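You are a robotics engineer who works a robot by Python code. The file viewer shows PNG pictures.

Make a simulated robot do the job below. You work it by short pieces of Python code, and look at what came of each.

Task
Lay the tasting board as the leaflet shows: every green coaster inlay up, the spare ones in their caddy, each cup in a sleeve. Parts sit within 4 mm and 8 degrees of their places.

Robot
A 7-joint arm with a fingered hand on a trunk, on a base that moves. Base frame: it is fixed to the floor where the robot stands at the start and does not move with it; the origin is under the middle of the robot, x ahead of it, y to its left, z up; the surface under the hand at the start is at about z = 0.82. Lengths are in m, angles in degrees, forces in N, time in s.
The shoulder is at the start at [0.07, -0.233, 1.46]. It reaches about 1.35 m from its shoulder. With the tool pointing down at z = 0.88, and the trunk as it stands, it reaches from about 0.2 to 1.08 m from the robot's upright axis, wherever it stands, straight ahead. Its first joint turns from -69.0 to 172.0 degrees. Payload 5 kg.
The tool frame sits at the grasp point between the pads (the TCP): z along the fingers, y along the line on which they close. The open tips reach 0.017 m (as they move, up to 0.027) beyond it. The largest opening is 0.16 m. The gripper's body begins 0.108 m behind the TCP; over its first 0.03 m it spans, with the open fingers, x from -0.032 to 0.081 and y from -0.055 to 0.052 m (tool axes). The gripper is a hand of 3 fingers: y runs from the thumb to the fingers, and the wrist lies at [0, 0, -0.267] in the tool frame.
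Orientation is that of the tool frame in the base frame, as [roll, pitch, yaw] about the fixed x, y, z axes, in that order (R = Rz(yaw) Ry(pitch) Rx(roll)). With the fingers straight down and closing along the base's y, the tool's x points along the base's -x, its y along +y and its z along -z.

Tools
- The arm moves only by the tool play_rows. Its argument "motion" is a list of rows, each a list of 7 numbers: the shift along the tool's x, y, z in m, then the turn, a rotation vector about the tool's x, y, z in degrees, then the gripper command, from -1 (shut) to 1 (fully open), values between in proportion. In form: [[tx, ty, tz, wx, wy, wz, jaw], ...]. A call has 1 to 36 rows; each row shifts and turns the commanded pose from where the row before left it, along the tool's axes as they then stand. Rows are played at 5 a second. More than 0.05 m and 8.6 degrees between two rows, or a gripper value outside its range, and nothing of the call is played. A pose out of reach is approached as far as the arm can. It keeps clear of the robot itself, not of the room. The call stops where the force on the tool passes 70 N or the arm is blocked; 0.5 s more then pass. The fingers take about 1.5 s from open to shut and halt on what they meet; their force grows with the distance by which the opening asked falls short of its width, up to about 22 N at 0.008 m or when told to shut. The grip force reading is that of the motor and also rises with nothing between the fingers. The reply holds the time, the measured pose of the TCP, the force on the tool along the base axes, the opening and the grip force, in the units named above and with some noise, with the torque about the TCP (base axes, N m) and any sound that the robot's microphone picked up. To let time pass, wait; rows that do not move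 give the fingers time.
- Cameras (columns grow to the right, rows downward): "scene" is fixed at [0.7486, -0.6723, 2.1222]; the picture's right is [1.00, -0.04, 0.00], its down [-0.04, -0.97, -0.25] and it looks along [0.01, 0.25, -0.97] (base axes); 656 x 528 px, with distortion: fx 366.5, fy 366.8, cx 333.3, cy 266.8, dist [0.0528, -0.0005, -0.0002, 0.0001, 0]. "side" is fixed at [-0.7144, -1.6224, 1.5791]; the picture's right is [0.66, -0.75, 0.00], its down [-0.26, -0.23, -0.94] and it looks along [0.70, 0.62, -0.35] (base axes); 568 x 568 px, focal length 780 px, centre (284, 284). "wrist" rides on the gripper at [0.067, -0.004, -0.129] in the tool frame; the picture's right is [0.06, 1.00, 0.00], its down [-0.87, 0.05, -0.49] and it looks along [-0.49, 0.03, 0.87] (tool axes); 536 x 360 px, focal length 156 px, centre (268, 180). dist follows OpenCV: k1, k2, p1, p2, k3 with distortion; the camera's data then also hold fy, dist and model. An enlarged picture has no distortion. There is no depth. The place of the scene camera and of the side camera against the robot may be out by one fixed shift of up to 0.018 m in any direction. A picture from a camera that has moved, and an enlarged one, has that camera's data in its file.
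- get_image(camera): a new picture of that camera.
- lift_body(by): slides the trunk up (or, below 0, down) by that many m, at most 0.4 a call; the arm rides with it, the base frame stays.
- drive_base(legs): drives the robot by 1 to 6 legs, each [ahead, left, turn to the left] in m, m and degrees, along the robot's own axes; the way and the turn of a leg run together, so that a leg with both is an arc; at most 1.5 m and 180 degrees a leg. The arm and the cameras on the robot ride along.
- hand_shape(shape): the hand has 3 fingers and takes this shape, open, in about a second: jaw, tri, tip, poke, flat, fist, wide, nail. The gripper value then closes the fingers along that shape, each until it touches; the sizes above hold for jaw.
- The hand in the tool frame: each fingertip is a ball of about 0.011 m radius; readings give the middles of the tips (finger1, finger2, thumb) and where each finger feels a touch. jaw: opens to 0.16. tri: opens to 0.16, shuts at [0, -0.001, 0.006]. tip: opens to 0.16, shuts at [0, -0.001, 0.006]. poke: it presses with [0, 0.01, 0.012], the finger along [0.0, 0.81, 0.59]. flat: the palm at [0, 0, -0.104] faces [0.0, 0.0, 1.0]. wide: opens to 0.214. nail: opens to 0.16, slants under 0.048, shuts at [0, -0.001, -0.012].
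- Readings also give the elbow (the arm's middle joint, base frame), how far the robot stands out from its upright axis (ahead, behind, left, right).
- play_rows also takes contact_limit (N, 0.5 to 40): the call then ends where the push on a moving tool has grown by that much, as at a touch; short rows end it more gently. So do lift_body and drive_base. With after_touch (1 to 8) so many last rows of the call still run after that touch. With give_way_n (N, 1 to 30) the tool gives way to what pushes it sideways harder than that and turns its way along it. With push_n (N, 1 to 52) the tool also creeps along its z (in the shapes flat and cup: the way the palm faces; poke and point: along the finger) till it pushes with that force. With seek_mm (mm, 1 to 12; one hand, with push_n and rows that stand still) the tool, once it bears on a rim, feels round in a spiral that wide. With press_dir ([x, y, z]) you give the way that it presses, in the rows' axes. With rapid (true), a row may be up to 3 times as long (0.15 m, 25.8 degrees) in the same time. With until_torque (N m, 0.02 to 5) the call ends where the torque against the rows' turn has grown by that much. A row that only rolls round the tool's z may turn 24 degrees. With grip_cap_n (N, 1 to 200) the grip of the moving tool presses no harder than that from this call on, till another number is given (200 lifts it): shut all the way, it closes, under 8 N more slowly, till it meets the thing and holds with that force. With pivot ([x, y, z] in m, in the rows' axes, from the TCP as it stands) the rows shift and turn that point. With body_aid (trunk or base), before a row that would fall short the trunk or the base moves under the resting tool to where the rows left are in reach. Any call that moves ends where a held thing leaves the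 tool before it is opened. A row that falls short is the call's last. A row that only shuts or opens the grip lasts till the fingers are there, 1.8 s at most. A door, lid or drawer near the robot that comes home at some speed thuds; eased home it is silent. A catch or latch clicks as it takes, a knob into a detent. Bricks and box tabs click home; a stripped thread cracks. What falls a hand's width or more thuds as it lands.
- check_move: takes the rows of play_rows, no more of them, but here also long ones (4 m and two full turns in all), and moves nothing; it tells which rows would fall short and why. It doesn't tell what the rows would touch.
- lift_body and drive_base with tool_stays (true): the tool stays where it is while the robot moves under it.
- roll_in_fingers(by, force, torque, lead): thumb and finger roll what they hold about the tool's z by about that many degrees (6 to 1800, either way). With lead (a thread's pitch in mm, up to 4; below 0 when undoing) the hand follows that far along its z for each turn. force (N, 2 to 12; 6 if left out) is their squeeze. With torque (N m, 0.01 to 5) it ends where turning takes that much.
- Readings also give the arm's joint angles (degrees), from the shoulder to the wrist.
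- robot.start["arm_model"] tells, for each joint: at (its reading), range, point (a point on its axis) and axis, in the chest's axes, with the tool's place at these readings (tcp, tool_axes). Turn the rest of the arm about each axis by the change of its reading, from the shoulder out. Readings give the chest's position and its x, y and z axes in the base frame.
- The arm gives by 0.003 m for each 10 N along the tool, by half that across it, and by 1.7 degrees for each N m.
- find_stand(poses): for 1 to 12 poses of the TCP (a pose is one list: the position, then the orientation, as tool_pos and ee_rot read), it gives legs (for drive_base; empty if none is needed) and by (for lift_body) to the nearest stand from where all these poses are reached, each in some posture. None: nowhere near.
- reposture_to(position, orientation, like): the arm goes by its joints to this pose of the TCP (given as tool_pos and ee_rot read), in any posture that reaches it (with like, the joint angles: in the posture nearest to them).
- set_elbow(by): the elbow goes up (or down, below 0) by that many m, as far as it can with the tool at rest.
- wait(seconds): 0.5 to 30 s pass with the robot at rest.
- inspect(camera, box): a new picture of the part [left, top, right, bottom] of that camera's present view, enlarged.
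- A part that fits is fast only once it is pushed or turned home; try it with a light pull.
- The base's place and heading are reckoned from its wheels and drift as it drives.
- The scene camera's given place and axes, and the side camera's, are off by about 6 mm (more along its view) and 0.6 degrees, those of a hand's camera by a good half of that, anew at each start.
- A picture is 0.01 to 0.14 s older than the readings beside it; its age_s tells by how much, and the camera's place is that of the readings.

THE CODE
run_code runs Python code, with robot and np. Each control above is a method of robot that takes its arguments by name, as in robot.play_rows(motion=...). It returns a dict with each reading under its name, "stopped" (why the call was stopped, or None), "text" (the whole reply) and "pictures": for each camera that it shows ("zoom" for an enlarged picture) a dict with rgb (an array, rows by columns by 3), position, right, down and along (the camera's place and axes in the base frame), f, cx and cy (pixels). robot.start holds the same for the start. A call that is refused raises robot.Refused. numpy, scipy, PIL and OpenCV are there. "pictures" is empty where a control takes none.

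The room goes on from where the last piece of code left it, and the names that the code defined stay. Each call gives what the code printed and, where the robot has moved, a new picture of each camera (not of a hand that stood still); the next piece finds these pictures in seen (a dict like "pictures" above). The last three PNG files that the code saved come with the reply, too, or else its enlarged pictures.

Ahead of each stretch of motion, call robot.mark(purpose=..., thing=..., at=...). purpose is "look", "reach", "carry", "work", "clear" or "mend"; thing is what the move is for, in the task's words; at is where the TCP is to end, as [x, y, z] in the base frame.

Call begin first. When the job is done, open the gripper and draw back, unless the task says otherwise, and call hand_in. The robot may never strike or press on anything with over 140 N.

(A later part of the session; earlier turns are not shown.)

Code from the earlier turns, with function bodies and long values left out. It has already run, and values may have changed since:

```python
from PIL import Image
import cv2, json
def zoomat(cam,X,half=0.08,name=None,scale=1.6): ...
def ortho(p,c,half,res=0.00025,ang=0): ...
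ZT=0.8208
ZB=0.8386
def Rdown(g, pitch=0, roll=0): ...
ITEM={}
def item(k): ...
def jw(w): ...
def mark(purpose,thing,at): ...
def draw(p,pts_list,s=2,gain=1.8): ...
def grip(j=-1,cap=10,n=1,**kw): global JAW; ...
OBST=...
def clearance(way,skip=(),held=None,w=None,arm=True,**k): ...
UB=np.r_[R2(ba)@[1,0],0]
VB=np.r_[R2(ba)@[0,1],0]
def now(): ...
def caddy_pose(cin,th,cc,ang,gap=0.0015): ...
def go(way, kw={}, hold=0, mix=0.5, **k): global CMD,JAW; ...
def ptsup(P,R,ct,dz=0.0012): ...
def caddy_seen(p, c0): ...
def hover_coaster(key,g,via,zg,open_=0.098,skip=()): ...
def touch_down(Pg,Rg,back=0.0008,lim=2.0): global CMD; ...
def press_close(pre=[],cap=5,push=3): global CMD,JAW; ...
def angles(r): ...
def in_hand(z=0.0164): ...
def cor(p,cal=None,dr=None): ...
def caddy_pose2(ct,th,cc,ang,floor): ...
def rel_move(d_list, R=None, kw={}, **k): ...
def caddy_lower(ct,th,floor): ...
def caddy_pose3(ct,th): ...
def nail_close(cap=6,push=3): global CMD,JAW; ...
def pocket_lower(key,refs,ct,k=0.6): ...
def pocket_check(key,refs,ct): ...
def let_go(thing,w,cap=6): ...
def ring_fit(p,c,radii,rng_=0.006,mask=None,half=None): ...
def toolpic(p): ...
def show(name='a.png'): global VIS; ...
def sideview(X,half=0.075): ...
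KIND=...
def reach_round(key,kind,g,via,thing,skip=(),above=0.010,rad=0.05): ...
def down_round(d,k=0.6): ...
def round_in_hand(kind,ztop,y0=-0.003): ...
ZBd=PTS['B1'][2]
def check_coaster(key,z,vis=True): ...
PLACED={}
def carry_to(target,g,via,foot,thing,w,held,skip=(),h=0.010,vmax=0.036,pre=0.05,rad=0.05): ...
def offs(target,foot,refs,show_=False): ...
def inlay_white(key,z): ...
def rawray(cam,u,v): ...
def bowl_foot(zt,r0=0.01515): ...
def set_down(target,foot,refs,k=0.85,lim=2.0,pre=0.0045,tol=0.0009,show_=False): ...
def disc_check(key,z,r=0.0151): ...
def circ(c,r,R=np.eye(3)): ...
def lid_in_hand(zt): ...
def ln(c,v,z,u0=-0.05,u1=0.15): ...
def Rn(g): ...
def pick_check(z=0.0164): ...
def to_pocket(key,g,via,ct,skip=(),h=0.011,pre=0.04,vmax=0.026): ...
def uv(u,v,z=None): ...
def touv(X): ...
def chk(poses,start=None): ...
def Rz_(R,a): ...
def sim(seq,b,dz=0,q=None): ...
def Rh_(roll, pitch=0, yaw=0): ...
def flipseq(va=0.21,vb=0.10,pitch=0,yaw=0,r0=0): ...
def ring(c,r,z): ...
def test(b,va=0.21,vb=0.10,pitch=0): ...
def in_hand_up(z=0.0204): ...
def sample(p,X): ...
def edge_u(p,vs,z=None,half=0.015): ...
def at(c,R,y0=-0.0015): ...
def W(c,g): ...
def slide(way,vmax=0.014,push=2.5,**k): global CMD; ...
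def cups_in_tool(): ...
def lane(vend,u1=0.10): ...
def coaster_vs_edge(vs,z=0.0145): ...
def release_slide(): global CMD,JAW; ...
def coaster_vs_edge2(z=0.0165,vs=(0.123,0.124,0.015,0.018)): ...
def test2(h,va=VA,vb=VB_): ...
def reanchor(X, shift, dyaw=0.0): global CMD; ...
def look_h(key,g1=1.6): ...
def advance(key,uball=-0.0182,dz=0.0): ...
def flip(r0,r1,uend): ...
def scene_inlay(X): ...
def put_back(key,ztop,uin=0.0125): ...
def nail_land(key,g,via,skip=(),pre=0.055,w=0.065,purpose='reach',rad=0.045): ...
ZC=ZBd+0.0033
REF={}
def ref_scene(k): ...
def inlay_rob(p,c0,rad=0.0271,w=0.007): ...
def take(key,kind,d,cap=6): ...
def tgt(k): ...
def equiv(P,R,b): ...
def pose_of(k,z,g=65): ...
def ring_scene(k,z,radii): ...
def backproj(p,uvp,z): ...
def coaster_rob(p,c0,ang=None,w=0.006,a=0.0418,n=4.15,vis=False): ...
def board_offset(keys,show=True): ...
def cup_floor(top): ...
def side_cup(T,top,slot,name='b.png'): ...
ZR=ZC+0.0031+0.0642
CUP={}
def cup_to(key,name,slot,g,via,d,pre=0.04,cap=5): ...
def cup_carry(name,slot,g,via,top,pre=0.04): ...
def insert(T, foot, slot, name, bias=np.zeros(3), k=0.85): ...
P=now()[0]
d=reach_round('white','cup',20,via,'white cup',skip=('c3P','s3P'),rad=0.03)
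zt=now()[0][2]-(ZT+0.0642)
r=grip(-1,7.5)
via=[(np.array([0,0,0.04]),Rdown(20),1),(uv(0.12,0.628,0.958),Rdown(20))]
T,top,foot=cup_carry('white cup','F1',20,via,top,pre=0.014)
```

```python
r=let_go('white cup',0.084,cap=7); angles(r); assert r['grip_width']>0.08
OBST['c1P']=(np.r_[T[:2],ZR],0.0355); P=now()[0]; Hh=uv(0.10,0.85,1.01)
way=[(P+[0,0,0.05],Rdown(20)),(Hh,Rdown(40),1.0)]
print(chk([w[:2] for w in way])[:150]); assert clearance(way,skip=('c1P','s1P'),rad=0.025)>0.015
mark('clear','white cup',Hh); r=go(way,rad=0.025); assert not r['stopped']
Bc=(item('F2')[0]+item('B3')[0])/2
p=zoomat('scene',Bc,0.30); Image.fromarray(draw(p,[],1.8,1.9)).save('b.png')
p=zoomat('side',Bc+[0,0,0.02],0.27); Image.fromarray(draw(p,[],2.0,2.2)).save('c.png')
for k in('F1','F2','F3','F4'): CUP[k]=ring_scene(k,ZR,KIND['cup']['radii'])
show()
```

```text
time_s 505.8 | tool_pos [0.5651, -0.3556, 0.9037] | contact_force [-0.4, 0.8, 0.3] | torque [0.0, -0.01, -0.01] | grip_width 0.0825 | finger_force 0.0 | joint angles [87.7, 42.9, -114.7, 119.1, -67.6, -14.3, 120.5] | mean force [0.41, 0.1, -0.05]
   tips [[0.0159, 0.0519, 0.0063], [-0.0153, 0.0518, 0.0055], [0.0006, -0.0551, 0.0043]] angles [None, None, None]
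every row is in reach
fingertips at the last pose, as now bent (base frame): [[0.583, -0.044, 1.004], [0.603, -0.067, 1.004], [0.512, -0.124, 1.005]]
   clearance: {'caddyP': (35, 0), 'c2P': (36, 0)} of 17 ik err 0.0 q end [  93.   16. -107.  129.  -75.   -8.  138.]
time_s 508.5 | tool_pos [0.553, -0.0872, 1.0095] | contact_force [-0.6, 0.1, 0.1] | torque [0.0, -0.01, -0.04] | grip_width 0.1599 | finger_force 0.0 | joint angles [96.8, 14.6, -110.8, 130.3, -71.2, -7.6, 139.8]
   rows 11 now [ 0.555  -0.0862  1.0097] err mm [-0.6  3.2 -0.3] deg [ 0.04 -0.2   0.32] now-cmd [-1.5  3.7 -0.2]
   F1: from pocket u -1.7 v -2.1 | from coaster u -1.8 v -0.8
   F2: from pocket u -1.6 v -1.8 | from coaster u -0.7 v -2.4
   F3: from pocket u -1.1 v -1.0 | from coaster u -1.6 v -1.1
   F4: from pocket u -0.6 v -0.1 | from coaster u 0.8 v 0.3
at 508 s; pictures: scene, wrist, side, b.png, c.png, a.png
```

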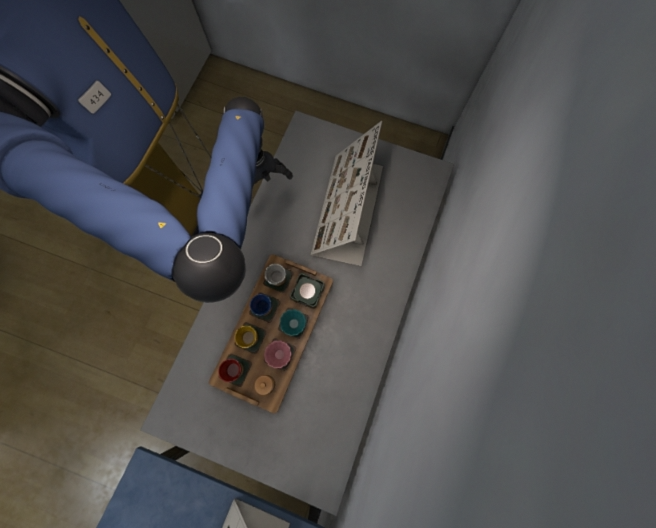

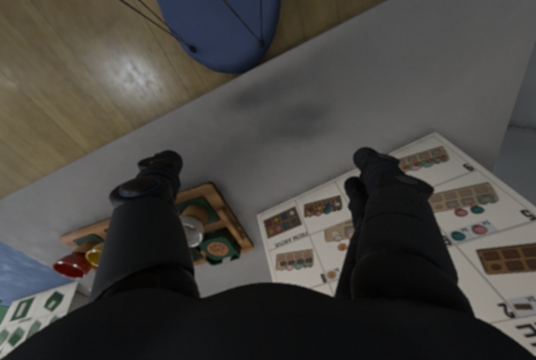

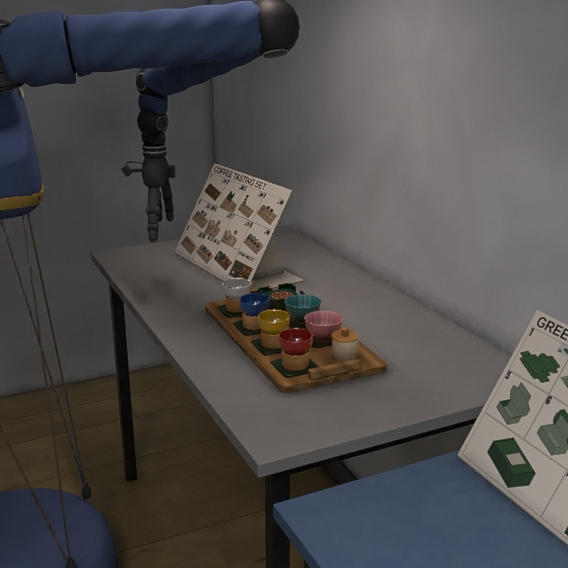

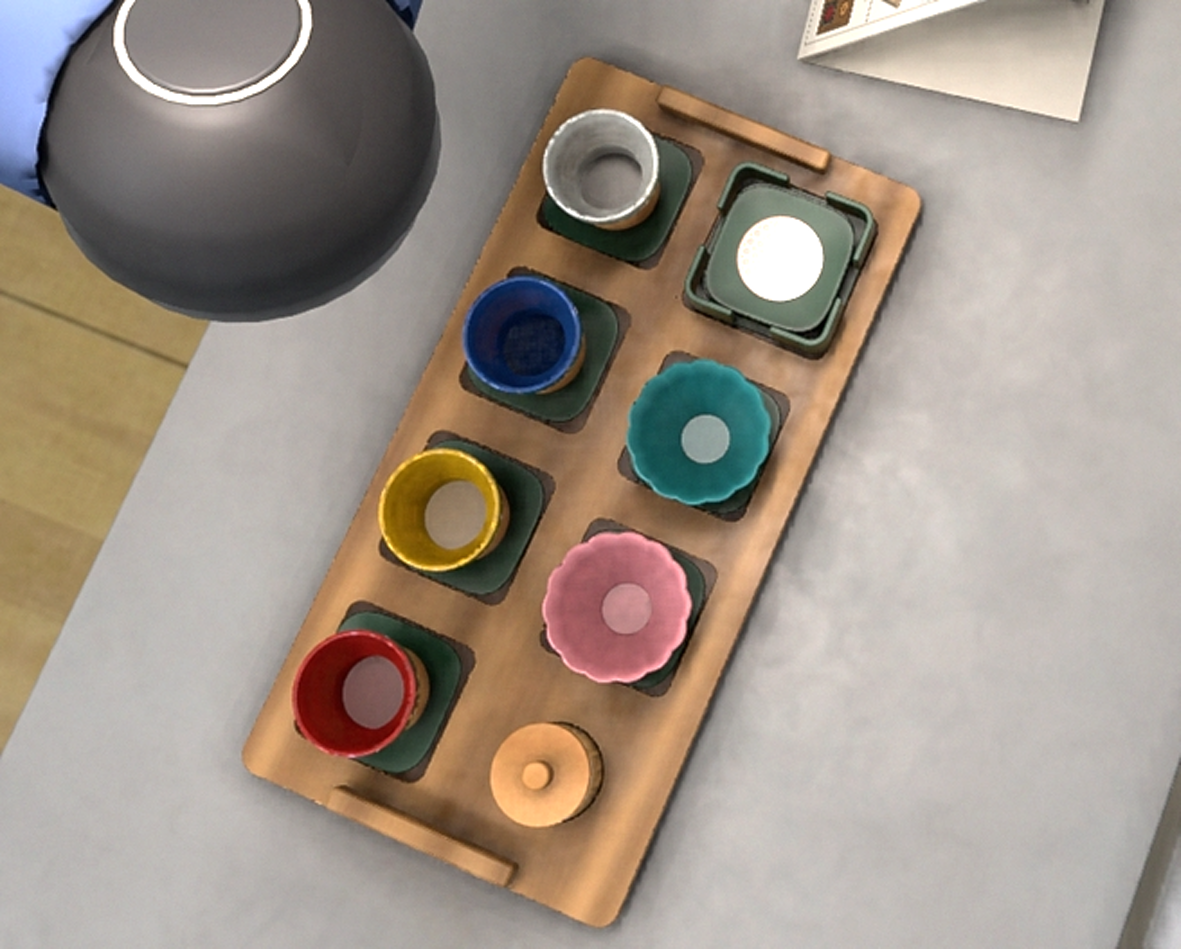

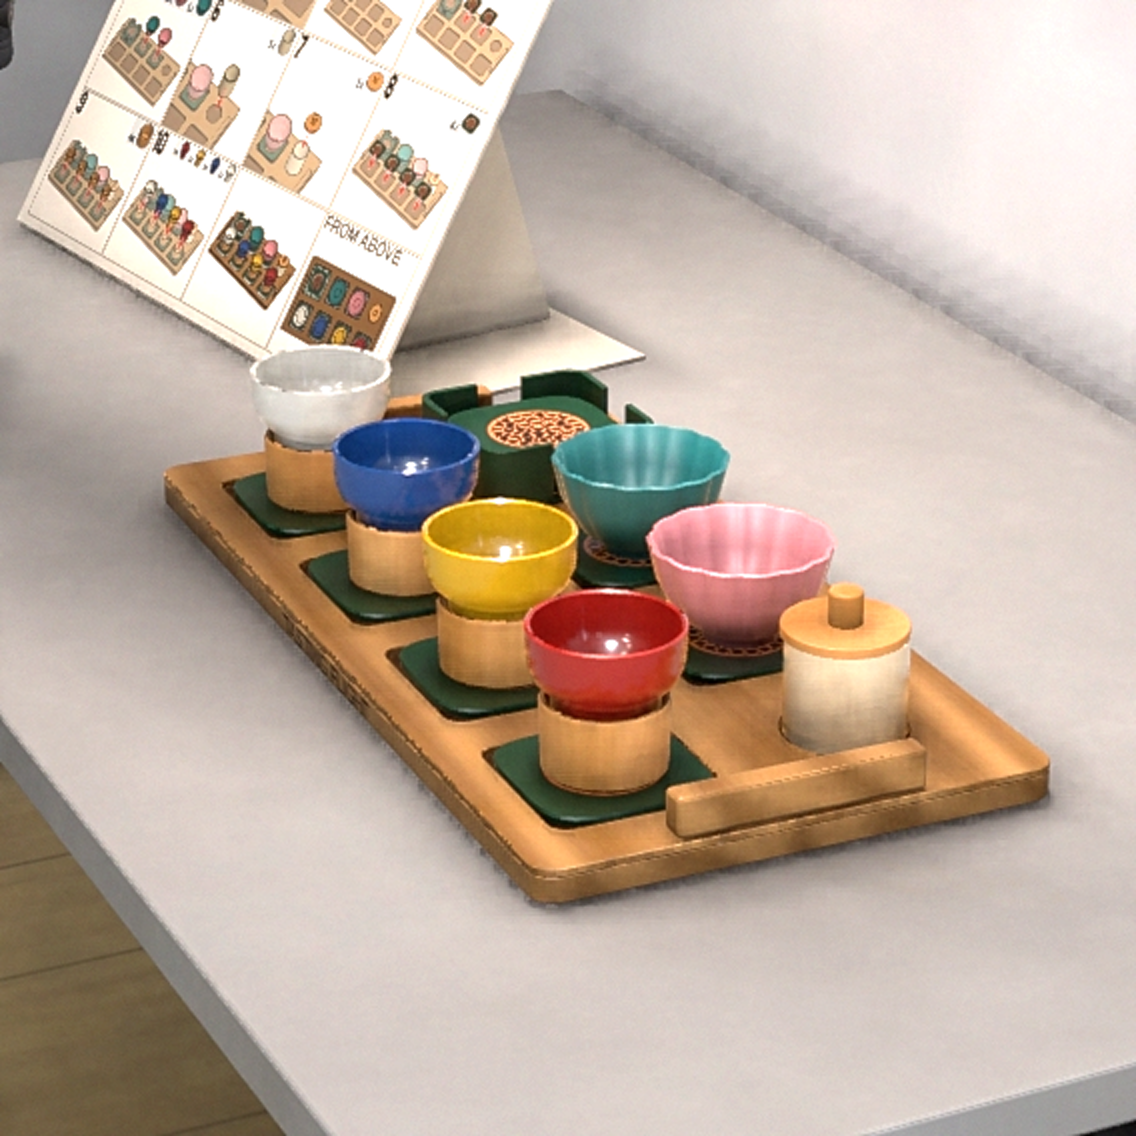

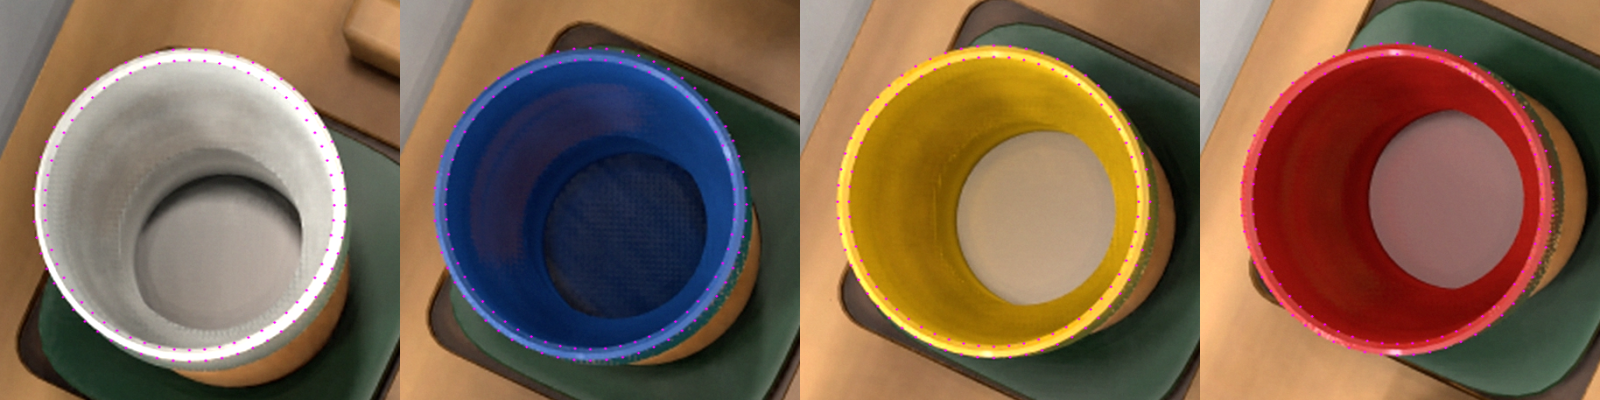

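```python
from PIL import Image
r = robot.get_image(camera="scene")
p = r["pictures"]["scene"]
Image.fromarray(p["rgb"]).resize((1312,1056), Image.LANCZOS).save("final_scene.png")
r2 = robot.get_image(camera="side")
Image.fromarray(r2["pictures"]["side"]["rgb"]).resize((1136,1136), Image.LANCZOS).save("final_side.png")
print(r["text"][:800])
```

```text
taken
at 508 s; pictures: final_scene.png, final_side.png
```

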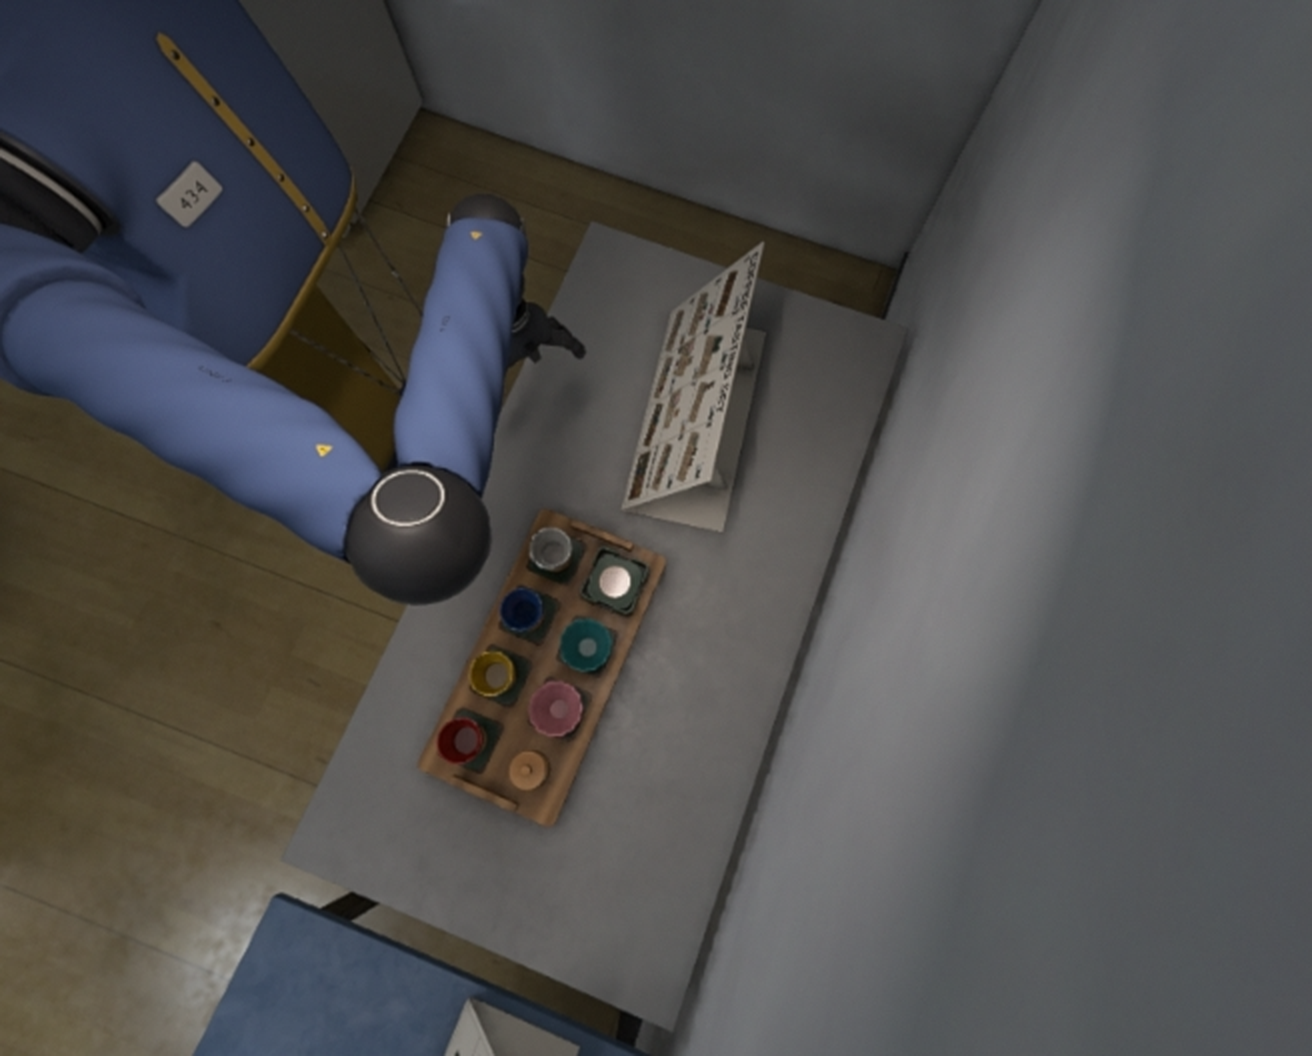

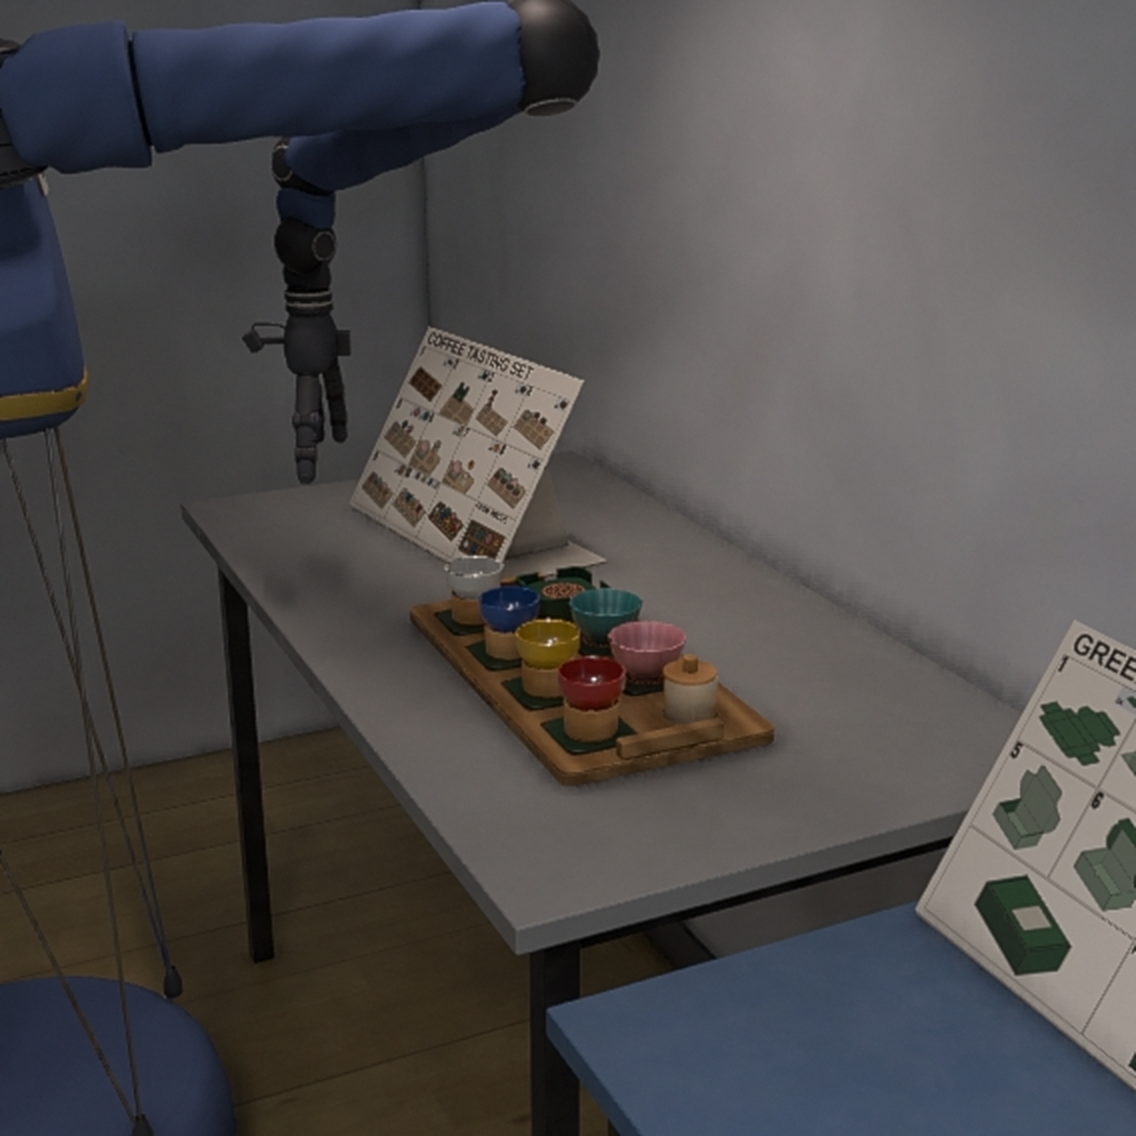

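```python
print({k:(np.round(item(k)[0],4)) for k in ITEM.keys()})
print("ZB",ZB,"ZBd",ZBd,"ZC",ZC)
print("KIND",KIND)
print("PLACED",PLACED)
print("REF",REF if 'REF' in globals() else None)
```

```text
{'F1': array([ 0.5707, -0.3533,  0.8377]), 'F2': array([ 0.5224, -0.4569,  0.8377]), 'F3': array([ 0.474 , -0.5607,  0.8377]), 'F4': array([ 0.4256, -0.6643,  0.8377]), 'B1': array([ 0.6743, -0.4072,  0.8377]), 'B2': array([ 0.6234, -0.5162,  0.8377]), 'B3': array([ 0.5749, -0.6197,  0.8377]), 'B4': array([ 0.5299, -0.7162,  0.8377]), 'c3': array([ 0.8463, -0.5917,  0.8256]), 'c4': array([ 0.7665, -0.686 ,  0.8256]), 'c5': array([ 0.675 , -0.9852,  0.8256]), 'stackA': array([ 1.0713, -0.1505,  0.8326]), 'stackB': array([ 0.9695, -0.3226,  0.8326]), 'u1': array([ 0.8739, -0.4714,  0.8226]), 'u2': array([ 1.0883, -0.0184,  0.8226]), 'white': array([ 0.4378, -0.2746,  0.8841]), 'blue': array([ 0.6533, -0.801 ,  0.8841]), 'yellow': array([ 0.5611, -0.1696,  0.8841]), 'red': array([ 0.7885, -0.8306,  0.8841]), 'pink': array([ 0.5297, -0.8947,  0.8677]), 'teal': array([0.716 , 0.1978, 0.8677]), 'jar': array([ 0.7558, -0.5524,  0.8708]), 'sl1': array([ 0.3315, -0.5581,  0.8544]), 'sl2': array([0.7023, 0.0584, 0.8544]), 'sl3': array([1.0572, 0.1163, 0.8544]), 'sl4': array([1.1838, 0.0526, 0.8544]), 'lidknob': array([ 0.3755, -0.4388,  0.8301]), 'caddy': array([ 0.5945, -0.0192,  0.8557]), 'lowB': array([ 0.9695, -0.3226,  0.8256]), 'lowA': array([ 1.0195, -0.288 ,  0.8256]), 'Ea': array([ 0.2037, -0.6779,  0.8256]), 'Eb': array([ 0.1629, -0.7742,  0.8256])}
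ZB 0.8386 ZBd 0.8381647361484935 ZC 0.8414647361484935
KIND {'bowl': {'h': 0.0478, 'radii': [0.0432, 0.0412], 'grip': 0.013, 'open': 0.104, 'yoff': 0.003}, 'cup': {'h': 0.0642, 'radii': [0.0357, 0.0331], 'grip': 0.01, 'open': 0.088, 'yoff': 0.0}, 'jar': {'h': 0.0509, 'radii': [0.0282, 0.025], 'grip': 0.015, 'open': 0.074, 'yoff': -0.001}, 'sleeve': {'h': 0.0345, 'radii': [0.0281, 0.0259], 'grip': 0.013, 'open': 0.074, 'yoff': -0.001}, 'lid': {'h': 0.0111, 'radii': [0.0287], 'grip': -0.002, 'open': 0.072, 'yoff': -0.001}}
PLACED {'B2': array([ 0.6238, -0.5182,  0.8415]), 'B3': array([ 0.5747, -0.6211,  0.8415]), 'teal': (array([ 0.6244, -0.5196,  0.8453]), array([[[ 37, 123, 123],
        [ 37, 123, 123],
        [ 37, 123, 123],
        ...,
        [ 46, 145, 147],
        [ 45, 144, 147],
        [ 44, 143, 147]],

       [[ 38, 124, 123],
        [ 38, 123, 123],
        [ 38, 123, 123],
        ...,
        [ 45, 144, 146],
        [ 44, 143, 146],
        [ 44, 142, 146]],

       [[ 39, 125, 123],
        [ 39, 124, 123],
        [ 39, 123, 123],
        ...,
        [ 44, 143, 145],
        [ 44, 141, 145],
        [ 44, 140, 145]],

       ...,

       [[ 35, 129, 125],
        [ 34, 128, 125],
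        [ 33, 127, 125],
        ...,
        [ 46, 149, 149],
        [ 46, 149, 149],
        [ 46, 149, 149]],

       [[ 35, 128, 126],
        [ 34, 127, 126],
        [ 33, 126, 125],
        ...,
        [ 47, 149, 149],
        [ 46, 149, 149],
        [ 46, 150, 149]],

       [[ 35, 127, 127],
        [ 34, 126, 126],
        [ 33, 125, 125],
        ...,
        [ 48, 149, 149],
        [ 47, 150, 149],
        [ 46, 151, 149]]], shape=(400, 400, 3), dtype=uint8))}
REF {'F1': array([ 0.5702, -0.3545,  0.8415]), 'F4': array([ 0.4242, -0.664 ,  0.8415]), 'F2': array([ 0.5219, -0.456 ,  0.8415]), 'F3': array([ 0.4745, -0.5607,  0.8415])}
at 508 s; pictures: none, as the robot has not moved
```

```python
VIS=[]
for z in (ZC+0.0478, ZC+0.0478+0.002):
    for k in ("B2","B3"):
        ring_scene(k,z,KIND['bowl']['radii'])
VIS=VIS[:2]
show("a.png")
for k in ("B2","B3"):
    try: disc_check(k,ZC+0.0038)
    except Exception as e: print(e)
show("b.png")
```

```text
B2: from pocket u 2.1 v -2.6 | from coaster u 2.1 v -2.6
   B3: from pocket u 0.4 v -1.8 | from coaster u 0.4 v -1.8
   B2: from pocket u 2.5 v -2.6 | from coaster u 2.5 v -2.6
   B3: from pocket u 0.8 v -1.6 | from coaster u 0.8 v -1.6
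   B2: u 2.4 v -2.2 d 30.2
   B3: u 0.5 v -1.3 d 30.1
at 508 s; pictures: a.png, b.png
```

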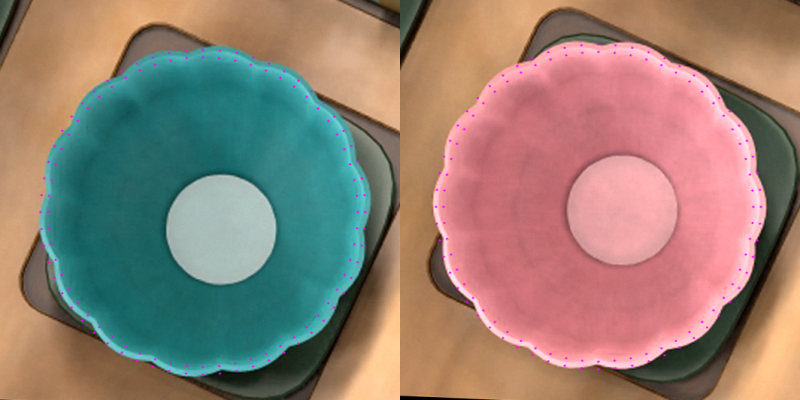

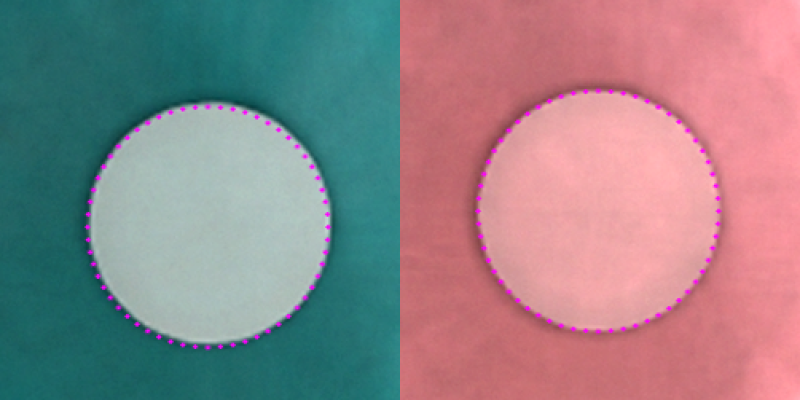

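```python
tiles=[]
for k in ("B2","B3"):
    c,a=item(k)
    p=zoomat('scene',c,0.075)
    res=0.00015; half=0.057
    im,X=ortho(p,c,half,res,0)
    im=np.clip((im/255.)**0.7*255*1.1,0,255).astype(np.uint8).copy()
    n=im.shape[0]
    h=0.0436; rr=0.0097
    pts=[]
    for t in np.linspace(-(h-rr),h-rr,10):
        pts+= [(t,h),(t,-h),(h,t),(-h,t)]
    for sx in (1,-1):
        for sy in (1,-1):
            for th in (20,45,70):
                pts.append((sx*(h-rr+rr*np.cos(np.radians(th))),sy*(h-rr+rr*np.sin(np.radians(th)))))
    pts=np.array(pts)
    Wd=pts[:,:1]*UB[None,:2]+pts[:,1:]*VB[None,:2]
    for x,y in Wd:
        cv2.circle(im,(int(round(x/res+(n-1)/2)),int(round(-y/res+(n-1)/2))),2,(255,0,255),-1)
    tiles.append(im)
Image.fromarray(np.hstack(tiles)).save("a.png")
```

```text
at 508 s; pictures: a.png
```

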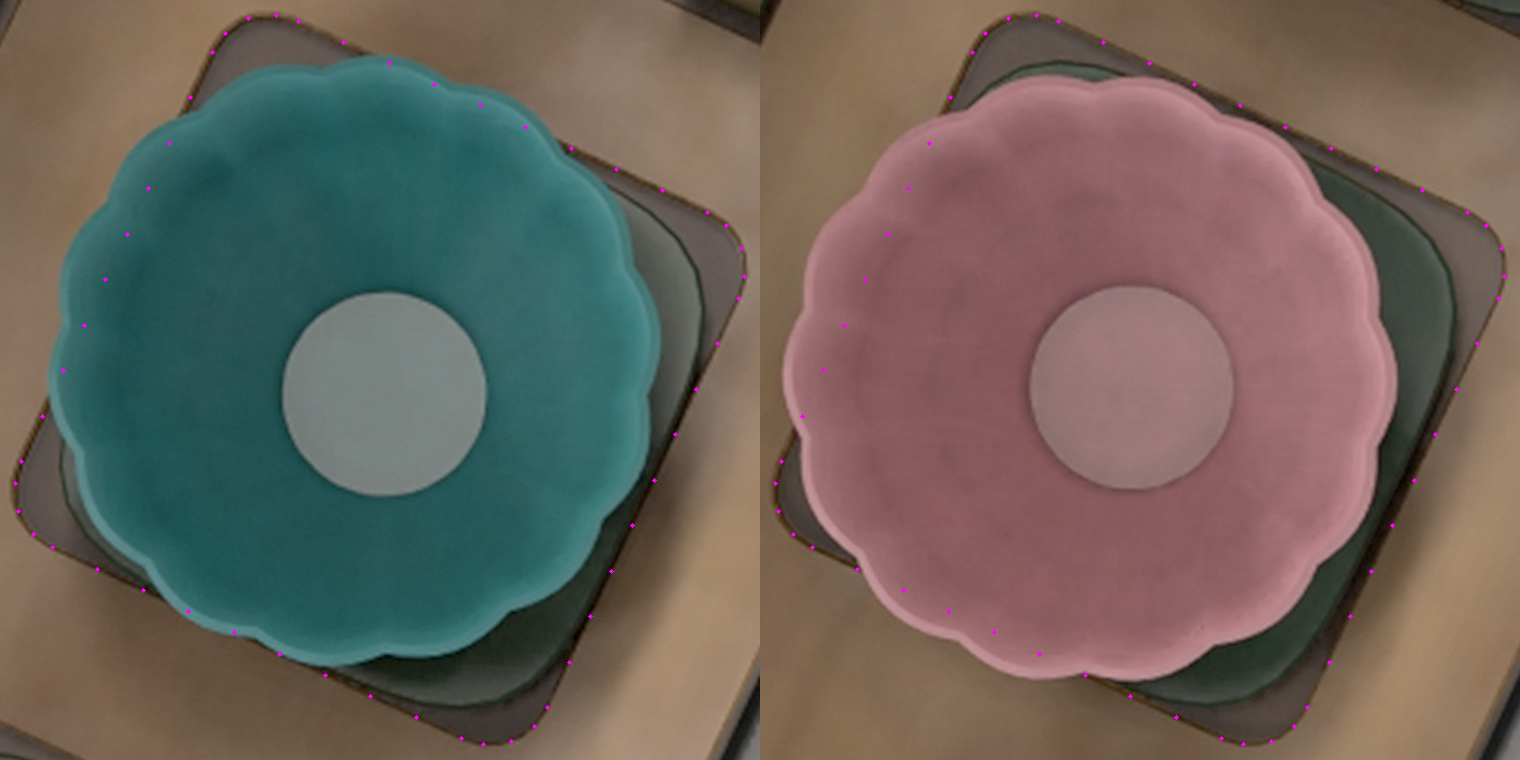

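Request:
hand_in()

```text
Handed in.
```

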